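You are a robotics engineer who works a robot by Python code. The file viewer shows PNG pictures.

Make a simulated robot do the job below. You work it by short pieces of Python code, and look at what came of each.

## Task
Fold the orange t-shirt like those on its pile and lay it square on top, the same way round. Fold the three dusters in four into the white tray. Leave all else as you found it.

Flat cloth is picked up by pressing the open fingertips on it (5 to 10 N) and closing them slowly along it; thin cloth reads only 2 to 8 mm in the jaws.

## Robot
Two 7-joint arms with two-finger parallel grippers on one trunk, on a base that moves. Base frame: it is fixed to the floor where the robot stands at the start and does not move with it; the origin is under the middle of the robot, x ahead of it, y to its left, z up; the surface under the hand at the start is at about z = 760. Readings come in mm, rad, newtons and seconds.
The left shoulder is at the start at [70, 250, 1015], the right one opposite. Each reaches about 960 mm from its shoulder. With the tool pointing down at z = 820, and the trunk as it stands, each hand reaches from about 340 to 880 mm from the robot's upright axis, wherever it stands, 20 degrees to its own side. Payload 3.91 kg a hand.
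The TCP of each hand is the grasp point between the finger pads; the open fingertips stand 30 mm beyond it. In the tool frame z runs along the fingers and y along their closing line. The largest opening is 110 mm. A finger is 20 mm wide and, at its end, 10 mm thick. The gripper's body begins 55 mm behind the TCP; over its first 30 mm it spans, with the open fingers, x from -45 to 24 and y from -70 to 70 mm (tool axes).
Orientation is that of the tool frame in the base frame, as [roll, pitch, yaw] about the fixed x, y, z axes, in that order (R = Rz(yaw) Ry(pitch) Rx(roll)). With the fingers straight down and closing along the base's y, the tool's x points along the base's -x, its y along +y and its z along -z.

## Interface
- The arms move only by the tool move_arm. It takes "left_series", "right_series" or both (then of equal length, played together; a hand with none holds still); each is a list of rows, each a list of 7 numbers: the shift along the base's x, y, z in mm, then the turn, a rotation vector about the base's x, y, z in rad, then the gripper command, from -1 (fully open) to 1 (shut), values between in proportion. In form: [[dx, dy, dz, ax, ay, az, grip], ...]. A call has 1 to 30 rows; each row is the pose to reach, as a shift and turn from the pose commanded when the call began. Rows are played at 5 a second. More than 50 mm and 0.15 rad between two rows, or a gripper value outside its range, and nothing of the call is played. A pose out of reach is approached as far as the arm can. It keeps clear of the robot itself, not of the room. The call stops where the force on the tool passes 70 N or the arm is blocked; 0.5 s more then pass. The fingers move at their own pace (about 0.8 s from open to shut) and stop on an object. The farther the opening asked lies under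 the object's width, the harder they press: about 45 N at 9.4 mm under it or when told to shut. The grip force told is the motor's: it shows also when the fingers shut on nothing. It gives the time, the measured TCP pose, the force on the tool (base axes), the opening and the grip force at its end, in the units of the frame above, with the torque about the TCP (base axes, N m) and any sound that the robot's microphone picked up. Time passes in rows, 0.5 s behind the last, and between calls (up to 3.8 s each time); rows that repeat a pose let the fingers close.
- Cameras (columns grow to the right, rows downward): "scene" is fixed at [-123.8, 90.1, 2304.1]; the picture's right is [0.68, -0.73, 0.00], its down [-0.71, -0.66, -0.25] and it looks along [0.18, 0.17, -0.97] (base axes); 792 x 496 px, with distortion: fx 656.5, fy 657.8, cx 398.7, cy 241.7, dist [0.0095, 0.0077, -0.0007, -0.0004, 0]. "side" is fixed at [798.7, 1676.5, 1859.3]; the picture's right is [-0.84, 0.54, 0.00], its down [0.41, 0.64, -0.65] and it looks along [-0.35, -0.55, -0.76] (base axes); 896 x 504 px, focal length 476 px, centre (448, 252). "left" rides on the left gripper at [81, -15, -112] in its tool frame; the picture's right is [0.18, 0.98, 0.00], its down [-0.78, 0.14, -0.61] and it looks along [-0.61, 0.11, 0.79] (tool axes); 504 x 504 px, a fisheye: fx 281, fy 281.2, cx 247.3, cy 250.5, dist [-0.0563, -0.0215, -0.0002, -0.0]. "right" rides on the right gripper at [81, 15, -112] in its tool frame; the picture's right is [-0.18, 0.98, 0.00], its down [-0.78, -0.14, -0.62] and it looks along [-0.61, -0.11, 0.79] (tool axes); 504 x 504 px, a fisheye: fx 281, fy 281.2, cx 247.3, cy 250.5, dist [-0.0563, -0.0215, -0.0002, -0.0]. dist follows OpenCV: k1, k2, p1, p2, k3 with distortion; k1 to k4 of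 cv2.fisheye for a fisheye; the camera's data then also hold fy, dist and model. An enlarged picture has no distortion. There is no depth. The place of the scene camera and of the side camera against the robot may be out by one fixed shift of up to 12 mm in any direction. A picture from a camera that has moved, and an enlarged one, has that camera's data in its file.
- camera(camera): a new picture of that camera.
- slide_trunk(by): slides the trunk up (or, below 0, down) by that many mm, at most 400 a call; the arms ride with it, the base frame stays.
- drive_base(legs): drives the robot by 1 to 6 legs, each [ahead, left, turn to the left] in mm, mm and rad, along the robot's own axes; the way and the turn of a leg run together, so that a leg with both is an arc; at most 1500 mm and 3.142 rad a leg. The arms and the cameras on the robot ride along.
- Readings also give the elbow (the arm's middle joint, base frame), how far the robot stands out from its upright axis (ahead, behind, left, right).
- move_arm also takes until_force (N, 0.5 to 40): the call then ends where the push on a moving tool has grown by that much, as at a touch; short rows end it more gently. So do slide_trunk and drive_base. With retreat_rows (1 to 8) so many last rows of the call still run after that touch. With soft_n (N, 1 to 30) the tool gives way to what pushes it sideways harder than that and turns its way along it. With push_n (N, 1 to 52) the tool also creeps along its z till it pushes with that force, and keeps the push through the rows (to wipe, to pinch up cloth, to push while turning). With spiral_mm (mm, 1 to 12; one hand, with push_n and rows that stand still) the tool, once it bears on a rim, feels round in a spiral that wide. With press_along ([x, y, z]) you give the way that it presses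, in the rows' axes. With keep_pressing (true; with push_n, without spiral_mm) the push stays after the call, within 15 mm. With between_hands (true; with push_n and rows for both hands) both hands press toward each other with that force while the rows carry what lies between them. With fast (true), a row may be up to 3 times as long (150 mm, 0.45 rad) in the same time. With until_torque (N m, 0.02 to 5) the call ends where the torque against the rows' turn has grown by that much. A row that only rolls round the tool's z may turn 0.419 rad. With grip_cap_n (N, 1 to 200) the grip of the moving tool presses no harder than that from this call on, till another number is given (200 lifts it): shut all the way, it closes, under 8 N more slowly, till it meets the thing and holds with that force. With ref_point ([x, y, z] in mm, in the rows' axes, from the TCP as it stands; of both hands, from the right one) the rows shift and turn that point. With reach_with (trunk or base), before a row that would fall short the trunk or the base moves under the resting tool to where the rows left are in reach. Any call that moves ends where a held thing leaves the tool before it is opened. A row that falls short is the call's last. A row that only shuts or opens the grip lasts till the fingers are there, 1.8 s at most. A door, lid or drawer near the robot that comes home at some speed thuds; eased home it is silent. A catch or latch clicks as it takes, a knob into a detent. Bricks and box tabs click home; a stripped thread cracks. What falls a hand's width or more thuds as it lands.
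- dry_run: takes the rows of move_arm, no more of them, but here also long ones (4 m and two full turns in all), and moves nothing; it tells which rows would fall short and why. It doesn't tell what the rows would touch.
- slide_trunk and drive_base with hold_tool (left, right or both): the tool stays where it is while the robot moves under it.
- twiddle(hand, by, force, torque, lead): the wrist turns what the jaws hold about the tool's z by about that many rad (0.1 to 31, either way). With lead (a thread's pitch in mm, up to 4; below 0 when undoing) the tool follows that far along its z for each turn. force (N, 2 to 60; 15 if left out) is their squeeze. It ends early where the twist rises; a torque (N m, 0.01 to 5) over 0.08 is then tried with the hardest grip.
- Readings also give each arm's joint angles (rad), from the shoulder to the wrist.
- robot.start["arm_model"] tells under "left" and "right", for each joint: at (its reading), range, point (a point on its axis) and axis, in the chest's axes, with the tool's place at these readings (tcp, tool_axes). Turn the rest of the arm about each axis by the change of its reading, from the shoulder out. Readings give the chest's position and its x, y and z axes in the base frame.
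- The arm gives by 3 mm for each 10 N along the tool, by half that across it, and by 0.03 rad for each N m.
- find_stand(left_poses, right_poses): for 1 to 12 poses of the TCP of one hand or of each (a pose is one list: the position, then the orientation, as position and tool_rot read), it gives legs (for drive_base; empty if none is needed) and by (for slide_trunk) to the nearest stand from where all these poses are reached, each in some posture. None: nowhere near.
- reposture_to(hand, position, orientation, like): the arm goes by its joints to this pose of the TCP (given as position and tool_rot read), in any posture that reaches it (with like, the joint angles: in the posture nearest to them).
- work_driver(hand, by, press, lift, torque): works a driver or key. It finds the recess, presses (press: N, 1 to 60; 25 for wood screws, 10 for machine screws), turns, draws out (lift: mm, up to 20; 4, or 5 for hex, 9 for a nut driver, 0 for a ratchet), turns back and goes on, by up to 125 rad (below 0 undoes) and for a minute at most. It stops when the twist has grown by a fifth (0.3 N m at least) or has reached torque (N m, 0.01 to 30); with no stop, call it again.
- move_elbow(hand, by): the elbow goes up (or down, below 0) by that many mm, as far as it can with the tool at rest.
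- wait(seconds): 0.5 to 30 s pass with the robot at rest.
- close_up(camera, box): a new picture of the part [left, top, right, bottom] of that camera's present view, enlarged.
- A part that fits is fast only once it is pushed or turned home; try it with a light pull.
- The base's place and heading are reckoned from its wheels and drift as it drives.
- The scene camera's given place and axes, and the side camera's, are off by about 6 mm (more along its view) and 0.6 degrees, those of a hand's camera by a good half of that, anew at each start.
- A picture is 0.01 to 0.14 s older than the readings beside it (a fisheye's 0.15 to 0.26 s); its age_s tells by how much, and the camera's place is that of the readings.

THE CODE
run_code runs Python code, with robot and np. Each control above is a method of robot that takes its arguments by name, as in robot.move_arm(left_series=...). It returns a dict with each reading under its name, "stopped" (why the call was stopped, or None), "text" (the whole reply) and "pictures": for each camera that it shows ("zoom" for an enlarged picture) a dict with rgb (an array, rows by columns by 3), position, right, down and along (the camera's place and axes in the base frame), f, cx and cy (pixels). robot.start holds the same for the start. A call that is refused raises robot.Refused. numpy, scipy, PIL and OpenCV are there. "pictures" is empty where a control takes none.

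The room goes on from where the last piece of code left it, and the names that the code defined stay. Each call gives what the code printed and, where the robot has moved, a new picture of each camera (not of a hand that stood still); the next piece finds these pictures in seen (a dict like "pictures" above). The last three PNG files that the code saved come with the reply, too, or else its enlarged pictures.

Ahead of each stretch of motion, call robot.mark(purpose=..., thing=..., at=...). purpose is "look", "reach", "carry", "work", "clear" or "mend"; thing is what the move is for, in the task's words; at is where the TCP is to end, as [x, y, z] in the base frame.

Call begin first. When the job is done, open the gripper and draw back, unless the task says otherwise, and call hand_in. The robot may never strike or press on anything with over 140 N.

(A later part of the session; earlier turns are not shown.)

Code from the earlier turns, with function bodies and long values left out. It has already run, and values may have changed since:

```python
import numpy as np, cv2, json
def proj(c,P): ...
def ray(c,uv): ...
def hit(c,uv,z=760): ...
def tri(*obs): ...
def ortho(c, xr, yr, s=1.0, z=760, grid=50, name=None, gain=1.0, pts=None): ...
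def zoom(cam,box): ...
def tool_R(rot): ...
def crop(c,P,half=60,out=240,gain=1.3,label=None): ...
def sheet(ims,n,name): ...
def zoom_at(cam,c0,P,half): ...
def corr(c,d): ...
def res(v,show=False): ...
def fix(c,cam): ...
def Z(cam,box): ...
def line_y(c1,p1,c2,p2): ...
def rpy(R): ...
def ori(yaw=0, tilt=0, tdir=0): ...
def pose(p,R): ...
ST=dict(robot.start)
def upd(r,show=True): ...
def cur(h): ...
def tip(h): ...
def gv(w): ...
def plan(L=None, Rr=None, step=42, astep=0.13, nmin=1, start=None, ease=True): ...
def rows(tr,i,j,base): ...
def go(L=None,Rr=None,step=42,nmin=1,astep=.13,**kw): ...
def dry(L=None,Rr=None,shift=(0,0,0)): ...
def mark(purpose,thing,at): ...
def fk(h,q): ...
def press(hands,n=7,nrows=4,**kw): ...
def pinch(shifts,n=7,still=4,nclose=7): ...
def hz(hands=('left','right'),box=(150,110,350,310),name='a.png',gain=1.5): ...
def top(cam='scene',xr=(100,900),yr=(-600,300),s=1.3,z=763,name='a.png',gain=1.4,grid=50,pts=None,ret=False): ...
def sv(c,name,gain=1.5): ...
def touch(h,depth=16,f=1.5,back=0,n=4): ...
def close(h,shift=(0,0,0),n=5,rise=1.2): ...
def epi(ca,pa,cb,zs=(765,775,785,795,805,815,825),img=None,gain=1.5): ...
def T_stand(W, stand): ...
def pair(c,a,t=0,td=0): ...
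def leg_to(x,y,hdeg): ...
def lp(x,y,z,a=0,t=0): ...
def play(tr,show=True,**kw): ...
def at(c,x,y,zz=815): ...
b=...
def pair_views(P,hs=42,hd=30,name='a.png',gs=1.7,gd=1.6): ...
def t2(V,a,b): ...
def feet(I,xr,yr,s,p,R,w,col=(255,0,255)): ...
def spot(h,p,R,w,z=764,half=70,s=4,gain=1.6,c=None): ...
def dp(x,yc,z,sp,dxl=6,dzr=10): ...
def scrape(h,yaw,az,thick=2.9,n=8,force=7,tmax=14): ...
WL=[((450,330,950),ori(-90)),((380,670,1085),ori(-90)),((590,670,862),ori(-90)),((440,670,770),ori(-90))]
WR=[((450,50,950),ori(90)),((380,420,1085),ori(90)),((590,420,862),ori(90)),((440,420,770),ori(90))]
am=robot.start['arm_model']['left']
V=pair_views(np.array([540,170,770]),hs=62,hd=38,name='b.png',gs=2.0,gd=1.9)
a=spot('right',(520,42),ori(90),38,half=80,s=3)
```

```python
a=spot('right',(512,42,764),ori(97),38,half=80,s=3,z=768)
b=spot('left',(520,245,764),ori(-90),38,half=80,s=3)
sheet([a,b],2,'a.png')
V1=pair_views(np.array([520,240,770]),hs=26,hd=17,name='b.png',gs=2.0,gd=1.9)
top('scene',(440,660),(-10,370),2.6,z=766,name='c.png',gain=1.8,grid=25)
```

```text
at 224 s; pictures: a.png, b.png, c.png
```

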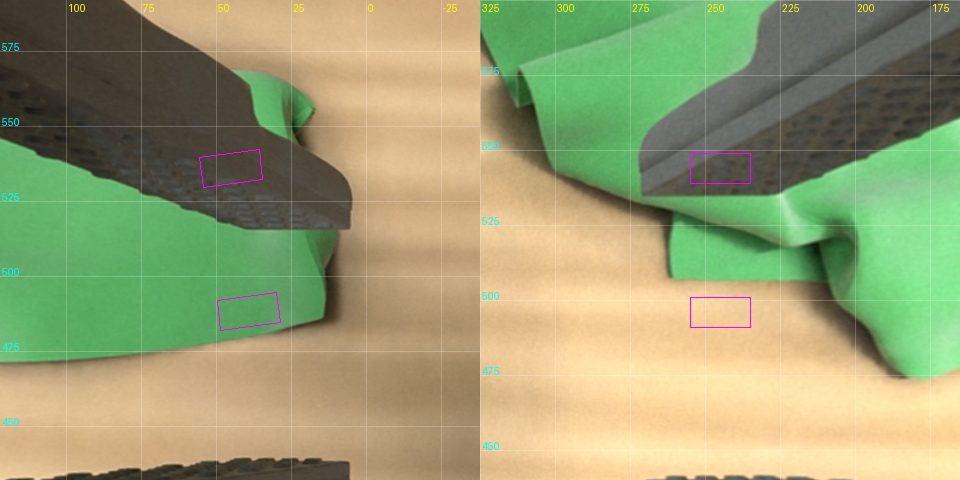

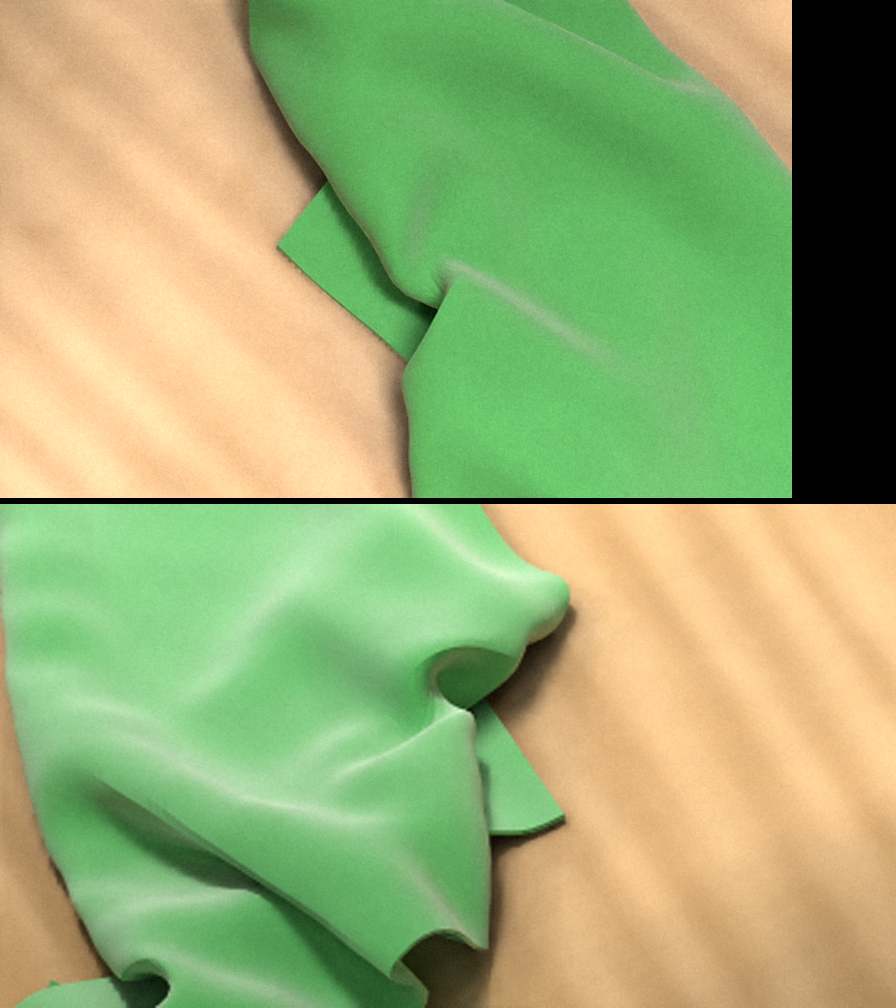

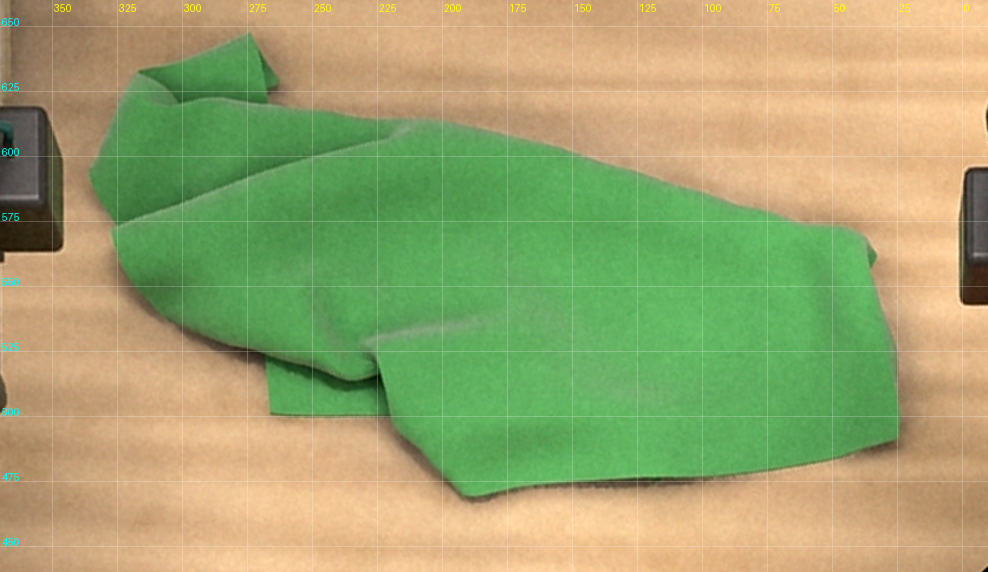

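```python
mark('reach','green duster',[511,37,763])
go(None,[((495,5,830),ori(95),38),((510,37,790),ori(97),38),((510,37,768),ori(97),38)])
r=touch('right',10,1.5,n=3)
d=ori(97)[:,1]; d=d*np.sign(d[0])
r=pinch({'right':d*18},n=7.5)
print(ST['right_opening'])
```

```text
t 224.9 stopped None
  left tip [469.6 340.  930.5] F [ 0.2  0.6 -0.2] open 40.7 gf 0.2 q [ 1.5   0.65 -1.68  2.13  1.45 -1.47 -0.08]
  right tip [509.7  37.8 767.3] F [  3.8 -11.1  -2.5] open 37.8 gf 0.0 q [ 1.26  0.77 -1.8   1.92  1.19 -1.23 -0.45]
   right joints allow a turn about the tool's z of: [4.189, -2.618]
t 226.2 stopped stopped in row 3 (right hand): the force on the tool changed by as much as was asked; the commanded pose now lies on the row's line, as far along as the tool got
  left tip [469.7 340.4 930. ] F [0.1 0.6 0.1] open 40.7 gf 0.1 q [ 1.5   0.65 -1.68  2.13  1.45 -1.47 -0.08]
  right tip [509.3  37.9 760.8] F [0.1 0.3 0.9] open 37.8 gf 0.1 q [ 1.24  0.77 -1.81  1.91  1.18 -1.22 -0.45]
   right joints allow a turn about the tool's z of: [4.189, -2.618] | stopped in row 3 (right hand): the force on the tool changed by as much as was asked; the commanded pose now lies on the row's line, as far along as the tool got
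t 228.8 stopped None
  left tip [469.5 340.4 930.2] F [ 0.3  0.5 -0.1] open 40.7 gf 0.1 q [ 1.5   0.65 -1.68  2.13  1.45 -1.47 -0.08]
  right tip [527.8  40.4 760.3] F [-1.6 -0.7  7.3] open 2.2 gf 40.6 q [ 1.25  0.74 -1.79  1.85  1.2  -1.22 -0.49]
   right joints allow a turn about the tool's z of: [3.665, -2.618]
2.2
at 229 s; pictures: scene, right, side
```

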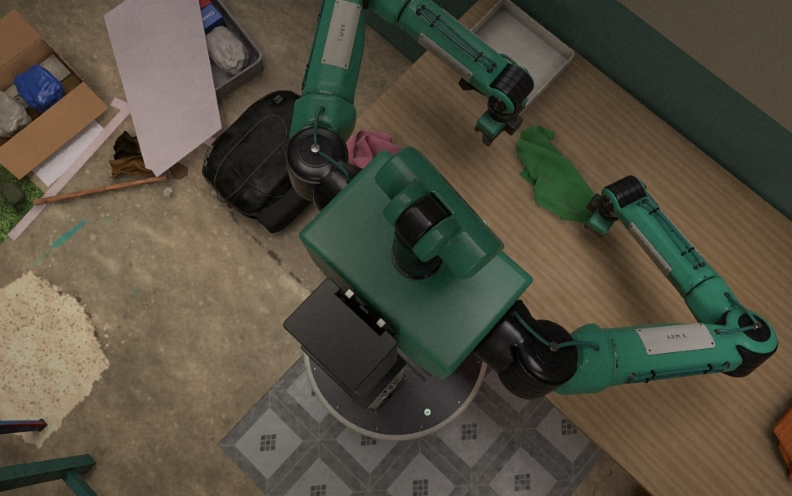

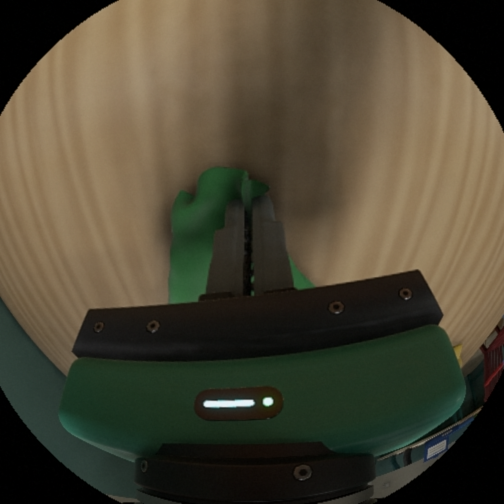

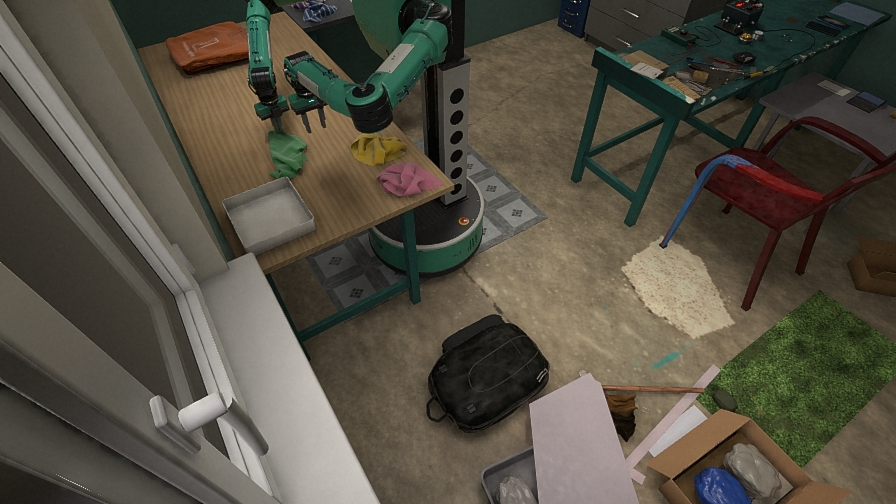

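```python
mark('work','green duster',[560,75,940])
go(None,[((532,38,810),ori(95),0),((548,50,880),ori(92),0),((560,75,940),ori(90),0)],step=32)
V=pair_views(np.array([540,200,810]),hs=62,hd=42,name='b.png',gs=2.0,gd=1.9)
```

```text
t 230.7 stopped None
  left tip [469.7 340.3 930.2] F [ 0.3  0.7 -0.1] open 40.7 gf 0.0 q [ 1.5   0.65 -1.68  2.13  1.45 -1.47 -0.08]
  right tip [559.9  75.  937.5] F [-0.1  0.2 -0.2] open 2.2 gf 41.0 q [ 1.49  0.7  -1.62  1.91  1.48 -1.5  -0.36]
   right joints allow a turn about the tool's z of: [3.316, -2.618]
at 231 s; pictures: scene, right, side, b.png
```

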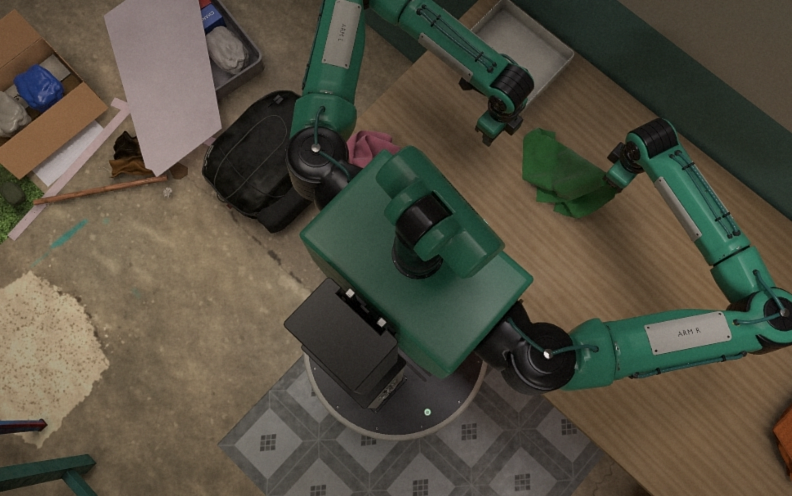

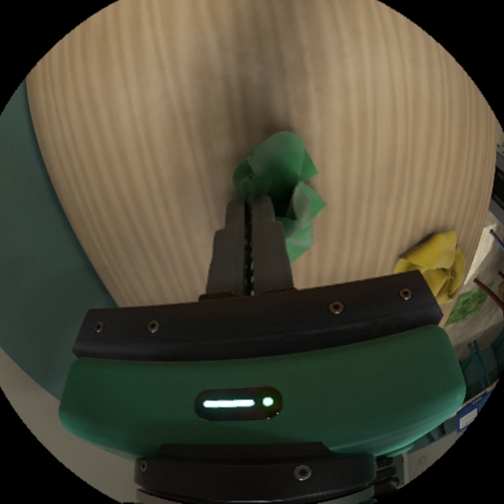

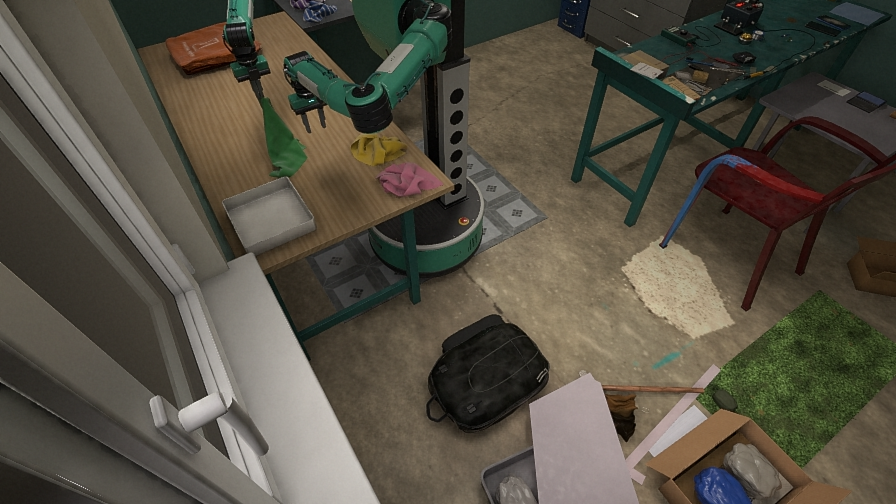

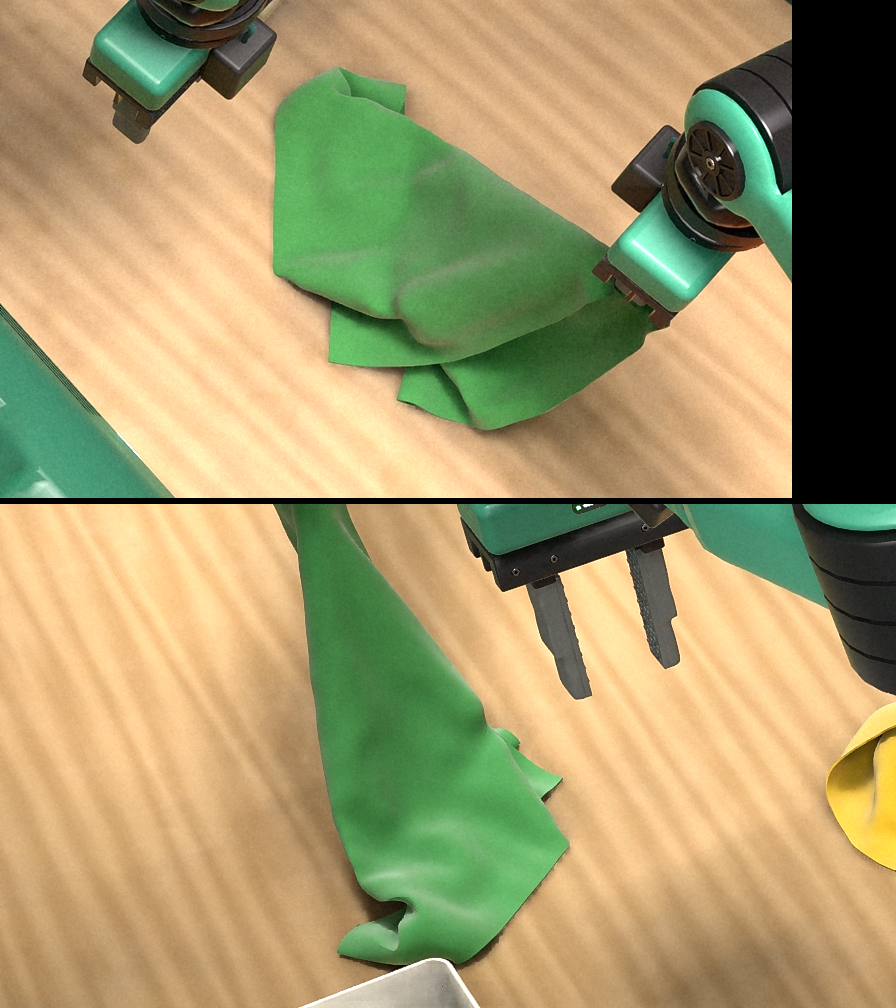

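```python
print('G1',t2(V,(330,362),(563,777)),'fold',t2(V,(275,270),(568,845)),'G4',t2(V,(398,400),(519,745)))
c=zoom('left',[170,150,390,370]); sv(c,'a.png',1.5)
V1=pair_views(np.array([520,200,780]),hs=32,hd=21,name='b.png',gs=2.0,gd=1.9)
top('scene',(440,680),(60,370),3,z=766,name='c.png',gain=1.8,grid=25)
```

```text
G1 (array([476.3, 187.8, 762.8]), 0.2) fold (array([498.7, 251.4, 762.7]), 0.3) G4 (array([486.7, 141.6, 762. ]), 0.4)
at 231 s; pictures: a.png, b.png, c.png
```

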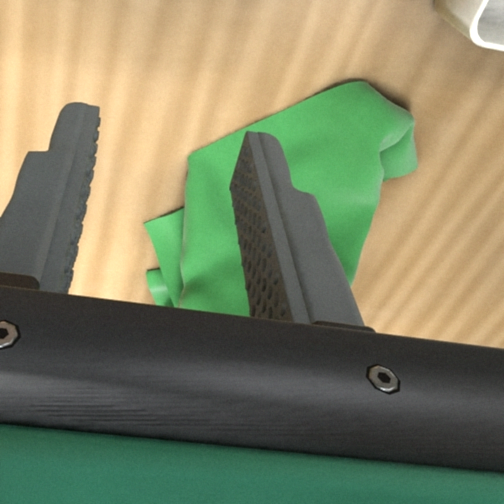

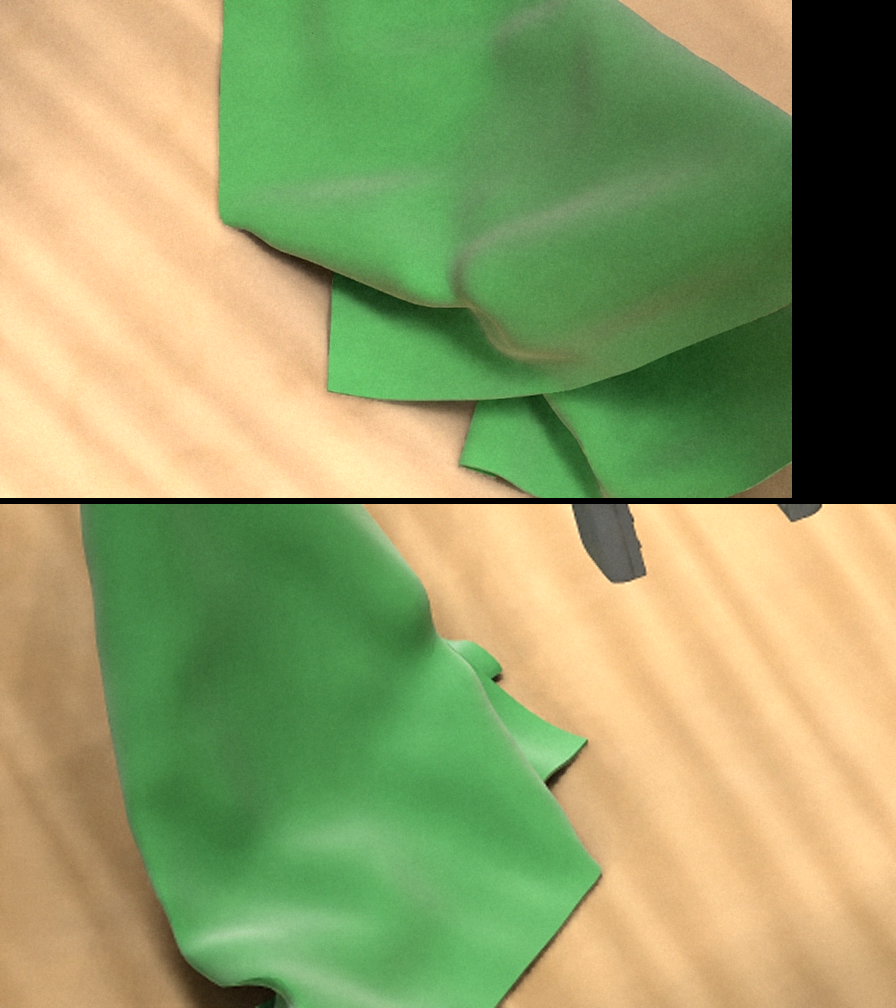

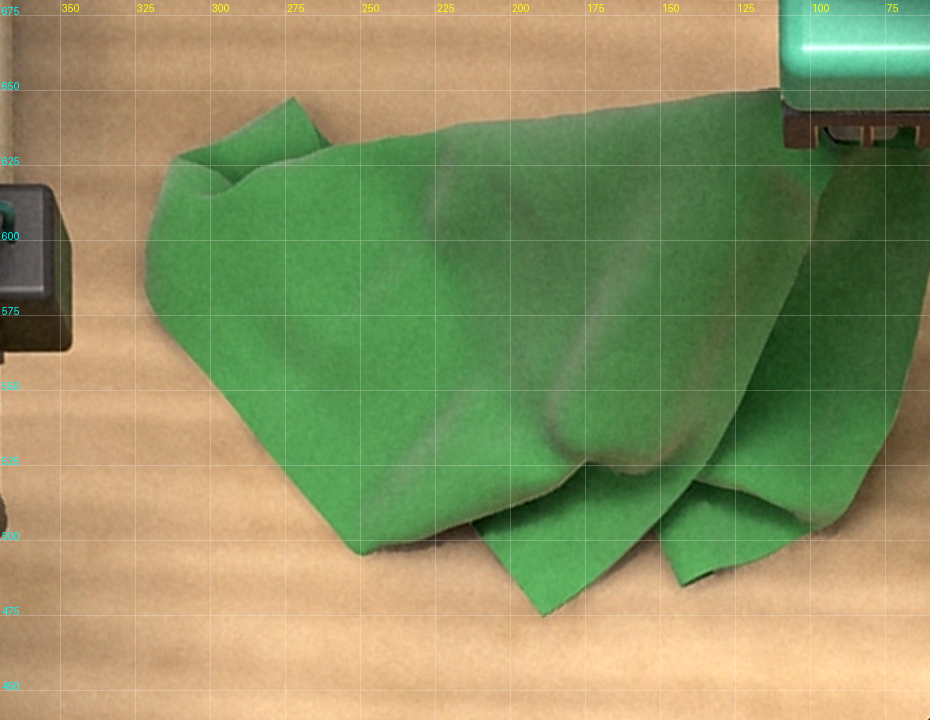

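```python
mark('work','green duster',[540,130,1165])
dry(None,[((540,130,1165),ori(90))])
go(None,[((552,100,1040),ori(90),0),((540,130,1165),ori(90),0)],step=30)
V=pair_views(np.array([540,150,950]),hs=75,hd=75,name='b.png',gs=2.0,gd=1.9)
c=robot.camera(camera='left')['pictures']['left']; sv(c,'c.png',1.3)
```

```text
every row is in reach
t 233.5 stopped None
  left tip [469.7 340.7 930. ] F [0.2 0.6 0.1] open 40.7 gf 0.1 q [ 1.5   0.65 -1.68  2.13  1.45 -1.47 -0.08]
  right tip [ 539.4  129.6 1164.4] F [-0.1  0.3  0. ] open 2.2 gf 39.8 q [ 1.82  0.56 -1.42  1.84  1.85 -1.78 -0.24]
   right joints allow a turn about the tool's z of: [3.316, -2.793]
at 235 s; pictures: scene, right, side, b.png, c.png
```

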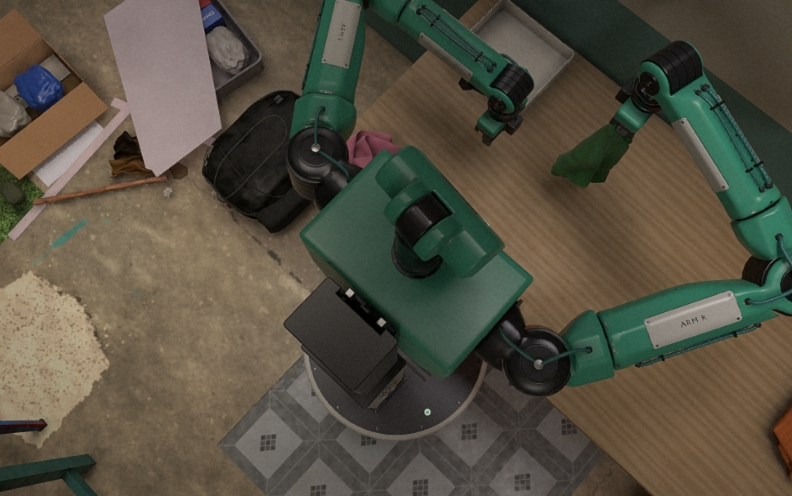

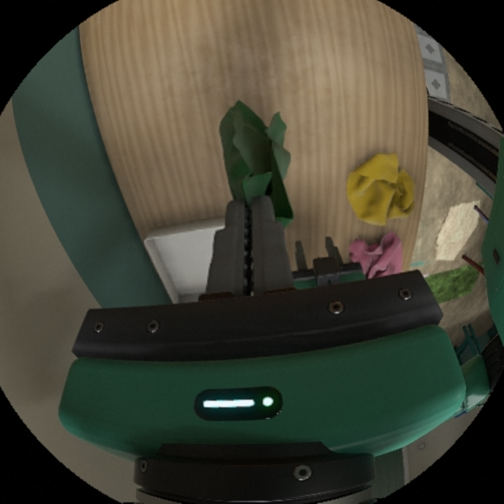

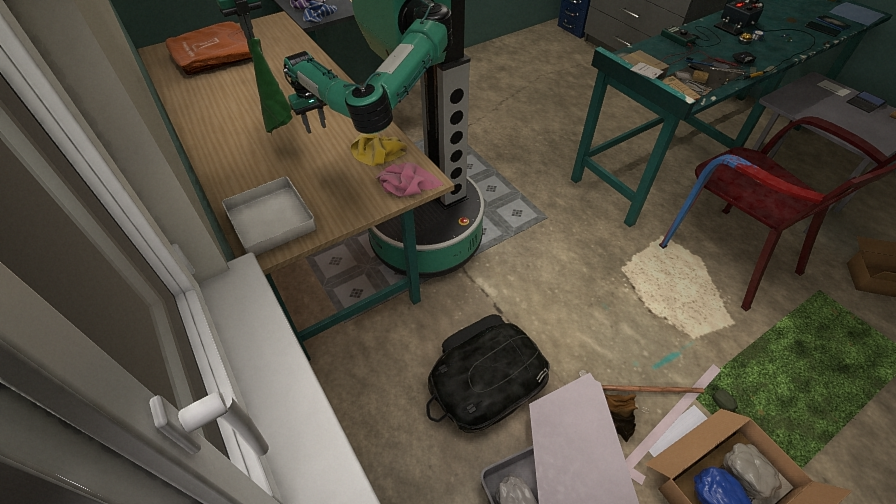

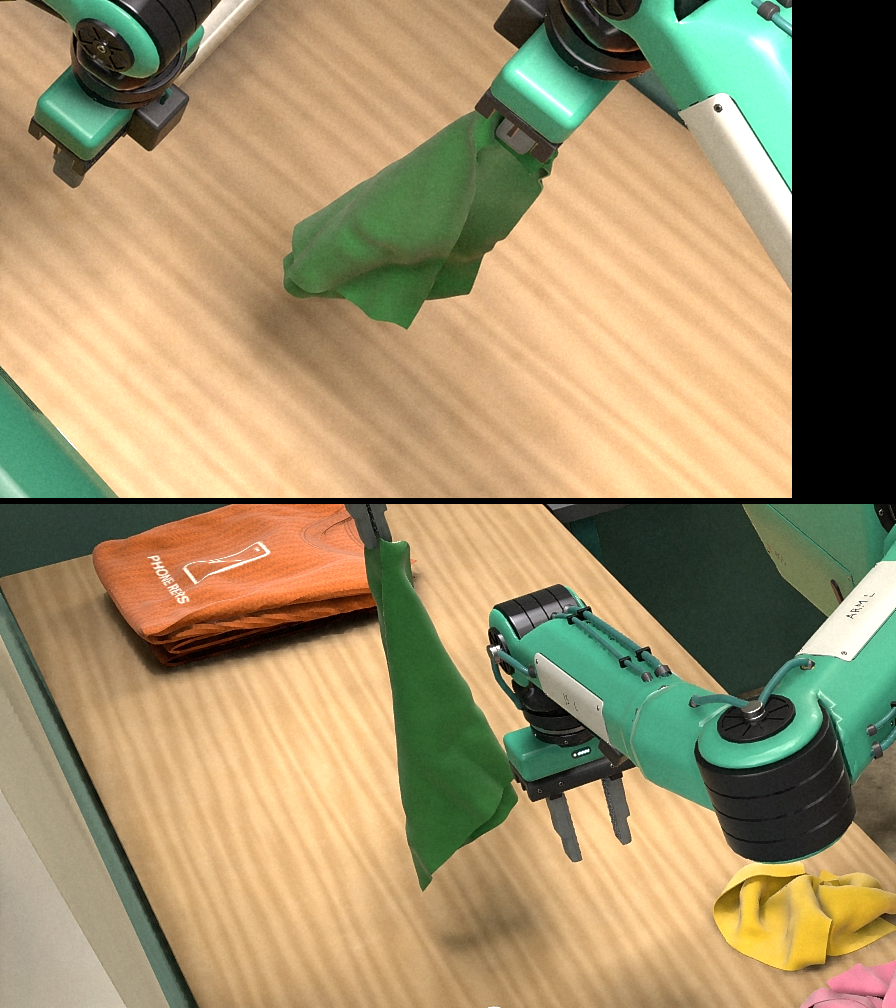

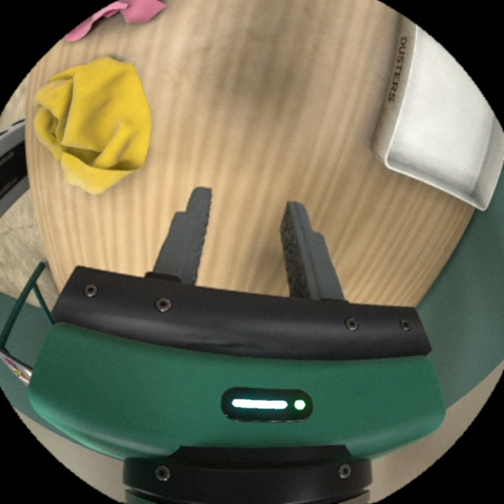

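```python
V1=pair_views(np.array([520,130,920]),hs=36,hd=32,name='b.png',gs=2.6,gd=2.4)
cz=zoom('right',[190,90,330,230]); sv(cz,'c.png',2.2)
```

```text
at 239 s; pictures: b.png, c.png
```

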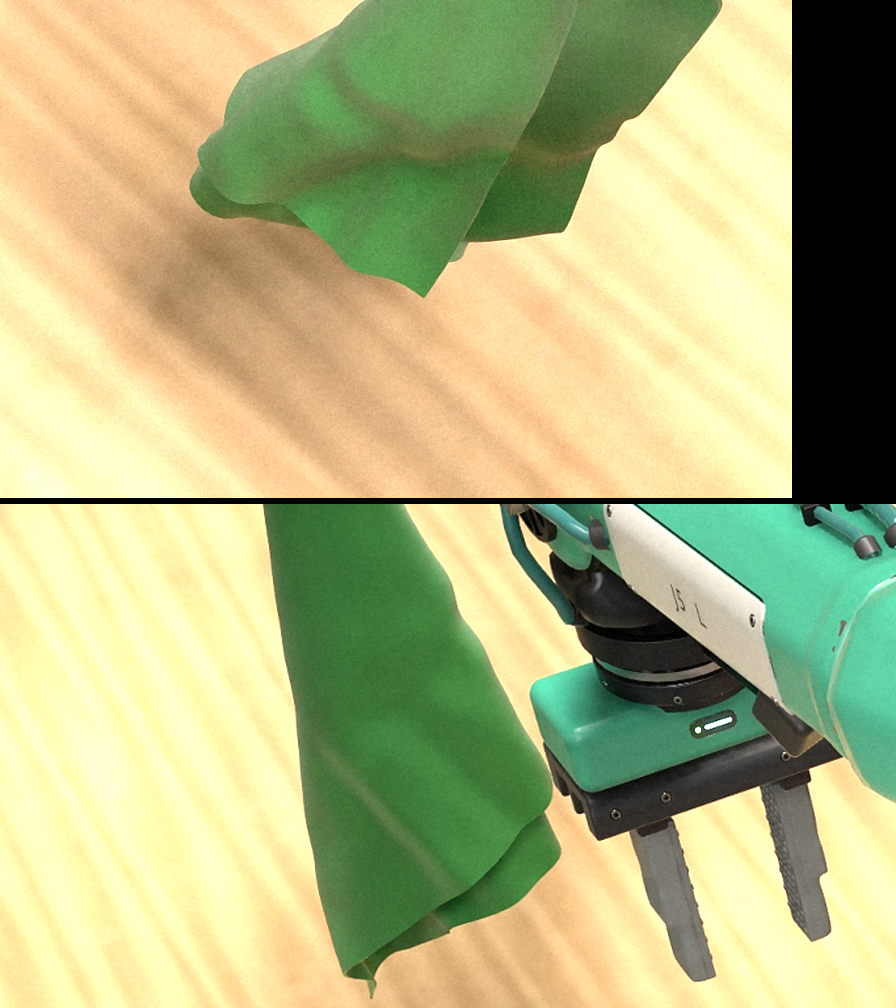

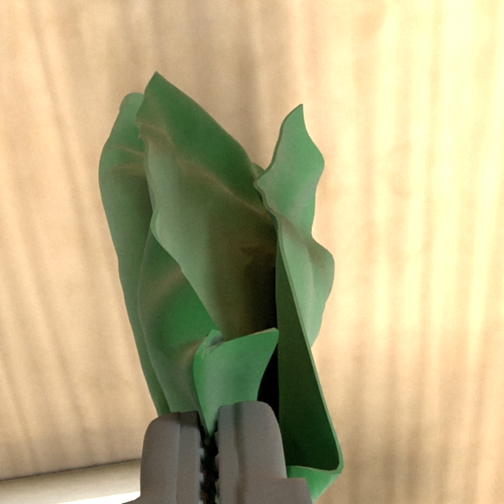

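```python
def t3(a,b,A=None,B=None):
    p,e=tri((A if A is not None else V1[0],a),(B if B is not None else cz,b)); return p.round(1),np.round(e,1)
for n,a,b in [('G1',(424,297),(302,104)),('G4',(565,232),(156,71)),('kink',(510,152),(257,182)),('e13',(352,268),(324,163)),('e13b',(305,226),(314,232)),('e13c',(240,204),(333,262))]:
    print(n,*t3(a,b))
```

```text
G1 [498.1 111.2 950.5] [4.3 4.3]
G4 [551.9  92.2 937.5] [4.5 4.5]
kink [ 520.9  120.4 1016.5] [4.5 4.5]
e13 [491.4 134.2 946.7] [4.1 4.1]
e13b [496.3 158.  941.1] [0.1 0.1]
e13c [489.5 176.4 934.7] [2.2 2.2]
at 239 s; pictures: none, as the robot has not moved
```

```python
def sh(c,d):
    c=dict(c);c['position']=np.array(c['position'],float)+d;return c
for d in [(0,0,0),(4,9,0),(2,10,0),(0,10,0)]:
    cz2=sh(cz,np.array(d));print(d)
    for n,a,b in [('G1',(424,297),(302,104)),('G4',(565,232),(156,71)),('kink',(510,152),(257,182)),('e13',(352,268),(324,163)),('e13b',(305,226),(314,232)),('e13c',(240,204),(333,262))]:
        p,e=t3(a,b,B=cz2);print(' ',n,p,e,round(np.linalg.norm(p-tip('right')-d)), proj(V1[1],p).round()+[0,504])
```

```text
(0, 0, 0)
  G1 [498.1 111.2 950.5] [4.3 4.3] 219 [466. 662.]
  G4 [551.9  92.2 937.5] [4.5 4.5] 230 [342. 706.]
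  kink [ 520.9  120.4 1016.5] [4.5 4.5] 149 [379. 549.]
  e13 [491.4 134.2 946.7] [4.1 4.1] 223 [502. 690.]
  e13b [496.3 158.  941.1] [0.1 0.1] 229 [514. 730.]
  e13c [489.5 176.4 934.7] [2.2 2.2] 240 [548. 758.]
(4, 9, 0)
  G1 [500.7 115.8 948.2] [0.6 0.6] 222 [466. 674.]
  G4 [555.   96.9 934.2] [0.3 0.3] 234 [341. 720.]
  kink [ 523.2  124.8 1016.4] [0.3 0.3] 150 [378. 555.]
  e13 [493.8 138.7 945.7] [0.7 0.7] 224 [501. 698.]
  e13b [498.4 162.2 941.8] [4.7 4.7] 228 [512. 735.]
  e13c [491.6 180.5 935.7] [2.6 2.6] 238 [546. 762.]
(2, 10, 0)
  G1 [499.  116.  952.2] [0.8 0.8] 218 [467. 665.]
  G4 [552.6  97.1 939.2] [0.5 0.5] 229 [343. 708.]
  kink [ 521.2  124.8 1020.4] [0.4 0.4] 146 [379. 545.]
  e13 [492.2 138.7 949.5] [0.8 0.8] 220 [502. 689.]
  e13b [496.7 162.1 945.6] [4.7 4.7] 224 [514. 726.]
  e13c [490.  180.3 939.4] [2.6 2.6] 234 [547. 753.]
(0, 10, 0)
  G1 [497.3 115.7 955.6] [0.5 0.5] 214 [469. 656.]
  G4 [550.3  96.9 943.6] [0.3 0.3] 225 [345. 697.]
  kink [ 519.4  124.4 1023.7] [0. 0.] 143 [381. 536.]
  e13 [490.6 138.3 952.7] [0.5 0.5] 217 [503. 681.]
  e13b [495.1 161.6 948.7] [4.3 4.3] 221 [515. 718.]
  e13c [488.4 179.7 942.3] [2.1 2.1] 231 [549. 746.]
at 239 s; pictures: none, as the robot has not moved
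```

```python
def level(az,tilt=90):
    # fingers point to azimuth az, leaning by tilt; closing line level; camera on the lower/back side
    return ori(az,tilt,az)
Rl=level(-20); print(Rl.round(2))
u=Rl[:,2]
Gp=np.array([577,199,965.]); pre=Gp-75*u
WL=[((470,300,945),level(-55,45),34),(pre,Rl,34)]
WR=[((560,140,1165),ori(35),0),((580,150,1165),ori(-25),0)]
dry(WL+[(Gp+20*u,Rl)],WR+[WR[-1]])
```

```text
[[-0.    0.34  0.94]
 [ 0.    0.94 -0.34]
 [-1.    0.   -0.  ]]
every row is in reach
at 239 s; pictures: scene, side
```

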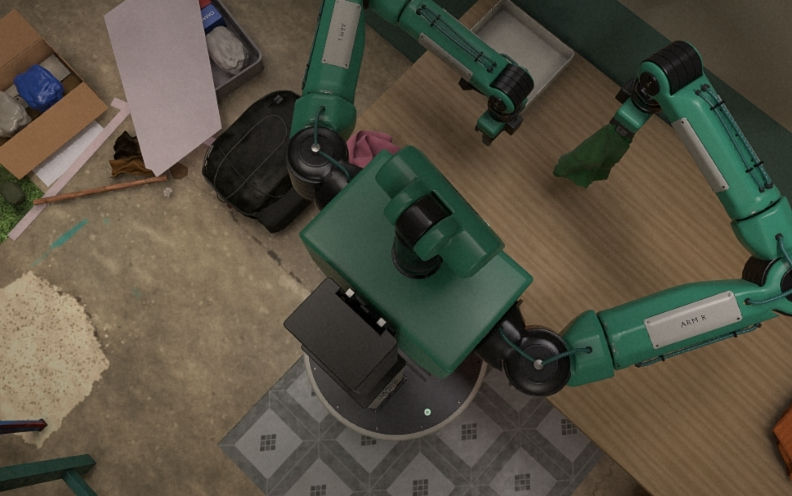

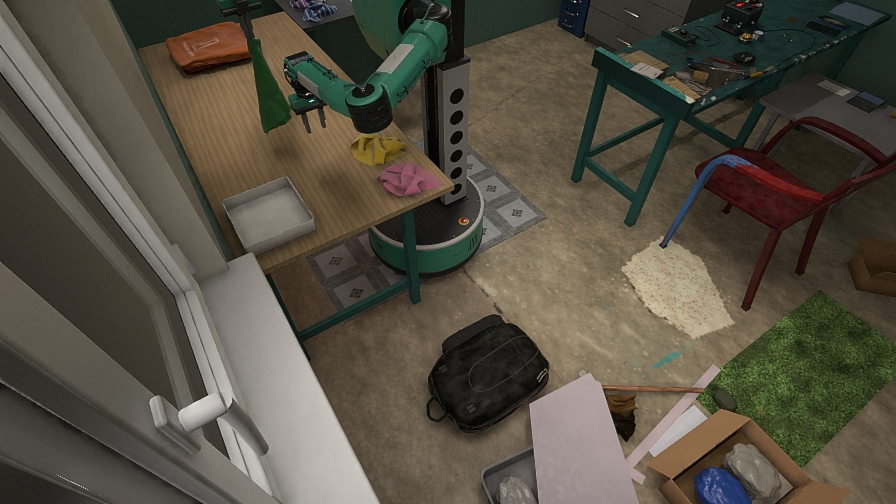

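```python
mark('reach','green duster',list(pre))
go(WL,WR,astep=.125)
V1=pair_views(np.array([570,180,950]),hs=40,hd=36,name='b.png',gs=2.6,gd=2.4)
cz=zoom('left',[130,40,370,280]); sv(cz,'c.png',1.6)
print(ST['left_elbow'])
```

```text
t 243.9 stopped None
  left tip [506.5 224.1 964.7] F [0.  0.5 0.2] open 34.6 gf 0.0 q [ 0.48  0.52 -1.36  2.24 -0.88 -1.16  1.32]
  right tip [ 579.7  149.3 1164.1] F [-2.1  6.3  1.3] open 2.2 gf 40.5 q [ 1.95  0.49 -1.62  1.69  1.92 -1.66  1.65]
   left joints allow a turn about the tool's z of: [5.411, -2.967] | right joints allow a turn about the tool's z of: [1.396, -4.712]
[256.1, 661.0, 901.1]
at 245 s; pictures: scene, right, left, side, b.png, c.png
```

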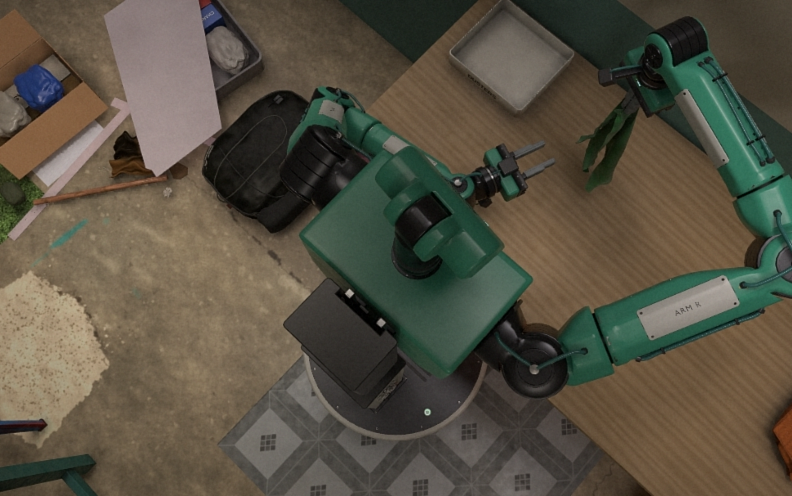

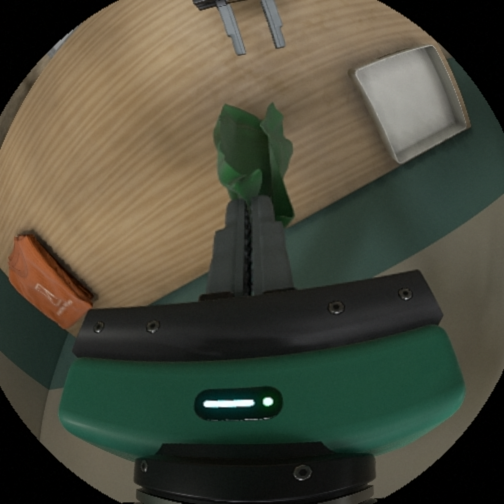

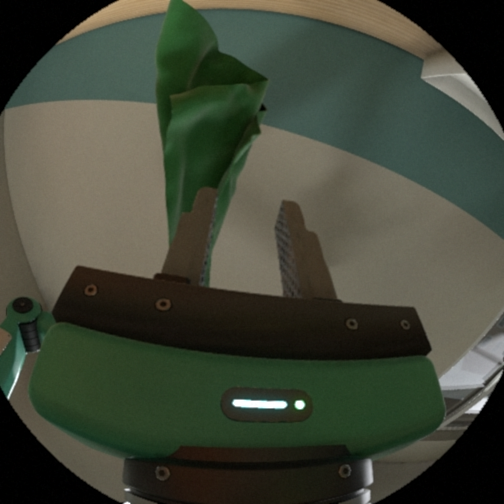

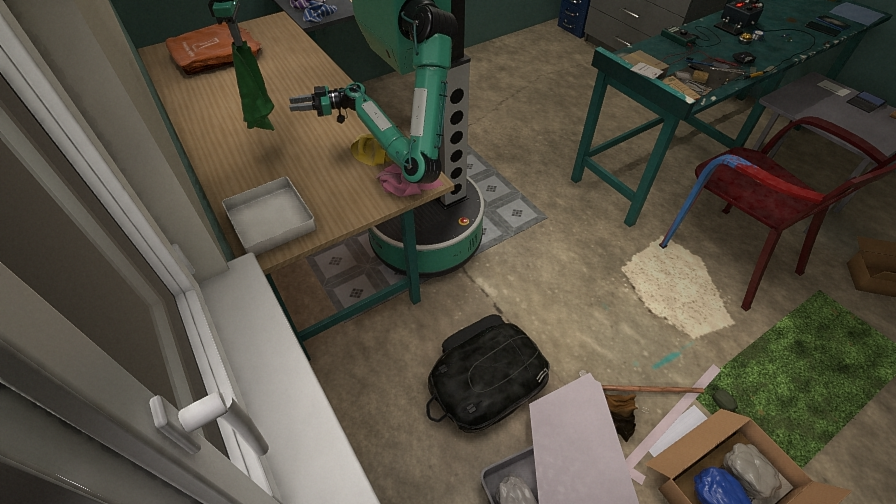

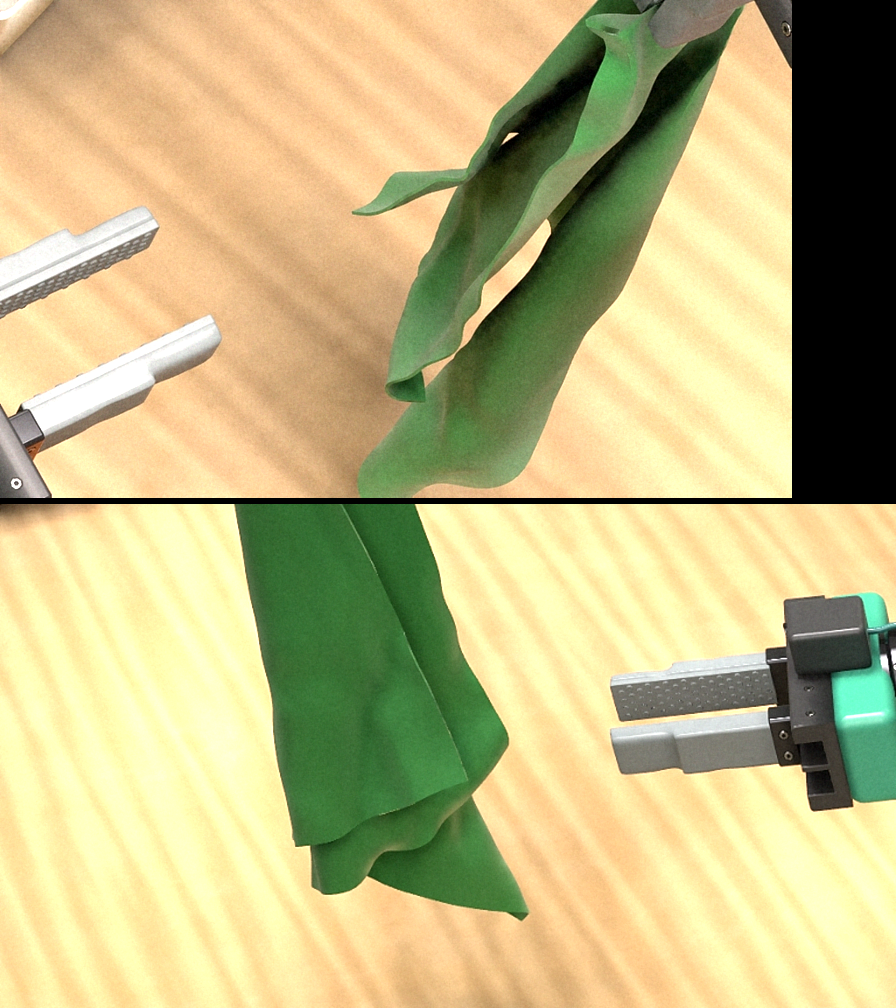

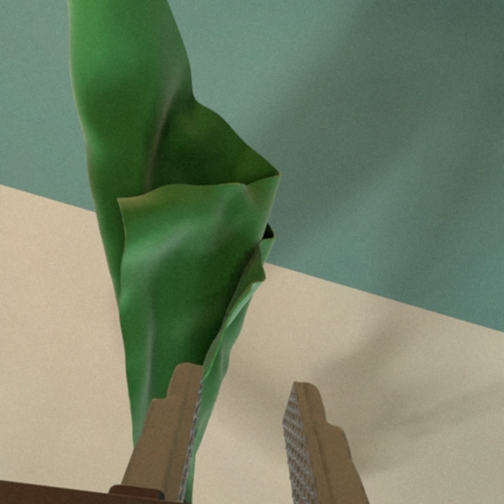

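```python
print('G1',t2(V1,(352,213),(467,779)))
print('Ltips',t2(V1,(152,220),(611,750)),t2(V1,(214,330),(611,697)))
V2=pair_views(np.array([570,180,950]),hs=40,hd=36,name='b.png',gs=2.6,gd=2.4)
I=epi(V2[1],[(467,275),(440,215),(410,145)],V2[0],zs=range(900,1040,15),gain=2.6); I.save('a.png')
```

```text
G1 (array([569.8, 202.2, 950.9]), 0.3)
Ltips (array([510.3, 249.5, 970.9]), 0.3) (array([494.1, 207.3, 970.7]), 0.6)
at 245 s; pictures: b.png, a.png
```

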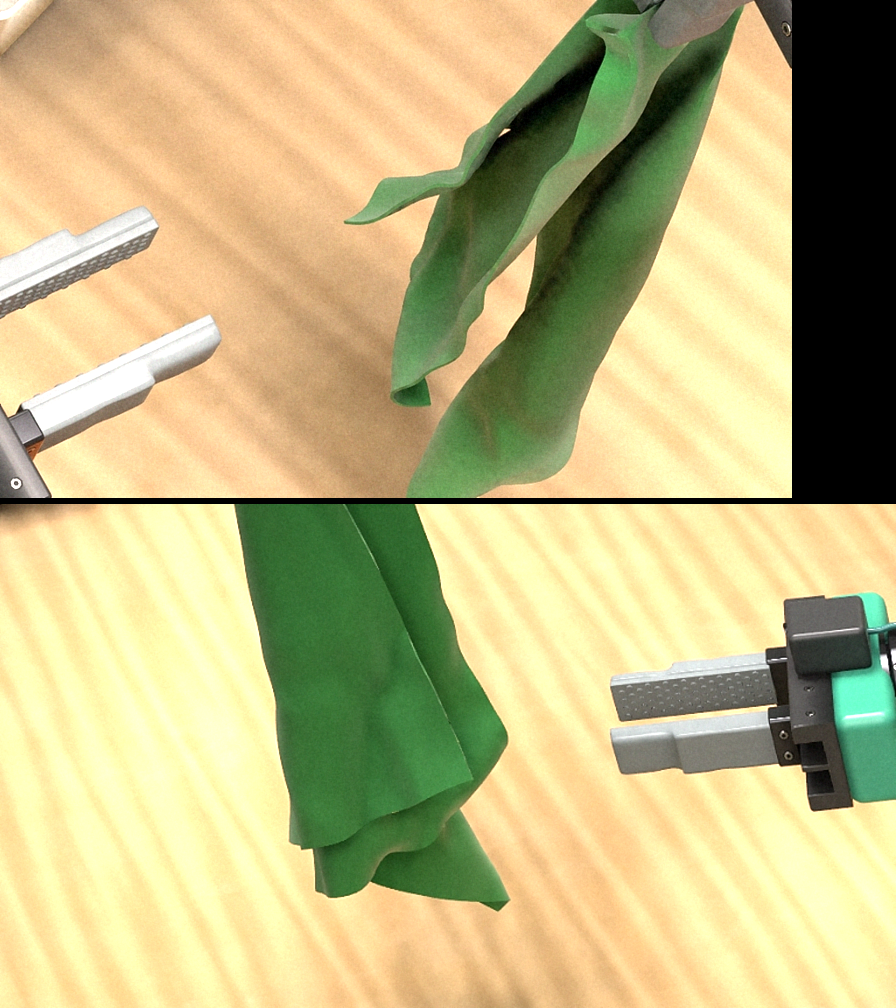

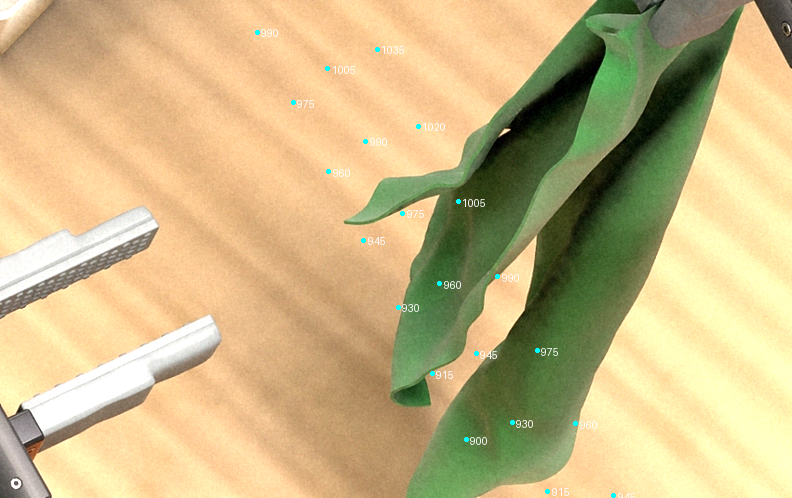

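```python
for a,b in [((345,222),(472,778)),((400,208),(443,715)),((462,183),(412,645)),((382,180),(425,797)),((455,168),(345,838))]:
    print(t2(V2,a,b))
print(hit(V2[1],(440,215),977),hit(V2[1],(410,145),1009))
```

```text
(array([566.7, 201.7, 949.8]), 0.4)
(array([568.8, 189.1, 977.8]), 0.5)
(array([ 571.7,  177.8, 1010.2]), 2.2)
(array([589.7, 202.3, 948. ]), 0.9)
(array([625.4, 186.5, 928.5]), 4.5)
[570.56531942 190.66157066 977.        ] [ 571.71052168  181.05973993 1009.        ]
at 245 s; pictures: none, as the robot has not moved
```

```python
Rl=level(-12);u=Rl[:,2]
T=np.array([590,185,985.])+[4.3,-4.3,4]
mark('reach','green duster',list(T))
go([(T-48*u,Rl,28),(T,Rl,28)],step=22)
V2=pair_views(np.array([570,180,970]),hs=32,hd=30,name='b.png',gs=2.6,gd=2.4)
```

```text
t 246.4 stopped None
  left tip [593.7 179.8 989.1] F [0.2 0.5 0.2] open 28.4 gf 0.1 q [ 0.6   0.3  -1.26  2.02 -0.78 -1.23  1.26]
  right tip [ 579.8  148.9 1164.5] F [-2.2  6.6  1.5] open 2.2 gf 39.7 q [ 1.95  0.49 -1.62  1.69  1.92 -1.66  1.65]
   left joints allow a turn about the tool's z of: [5.585, -2.443]
at 247 s; pictures: scene, left, side, b.png
```

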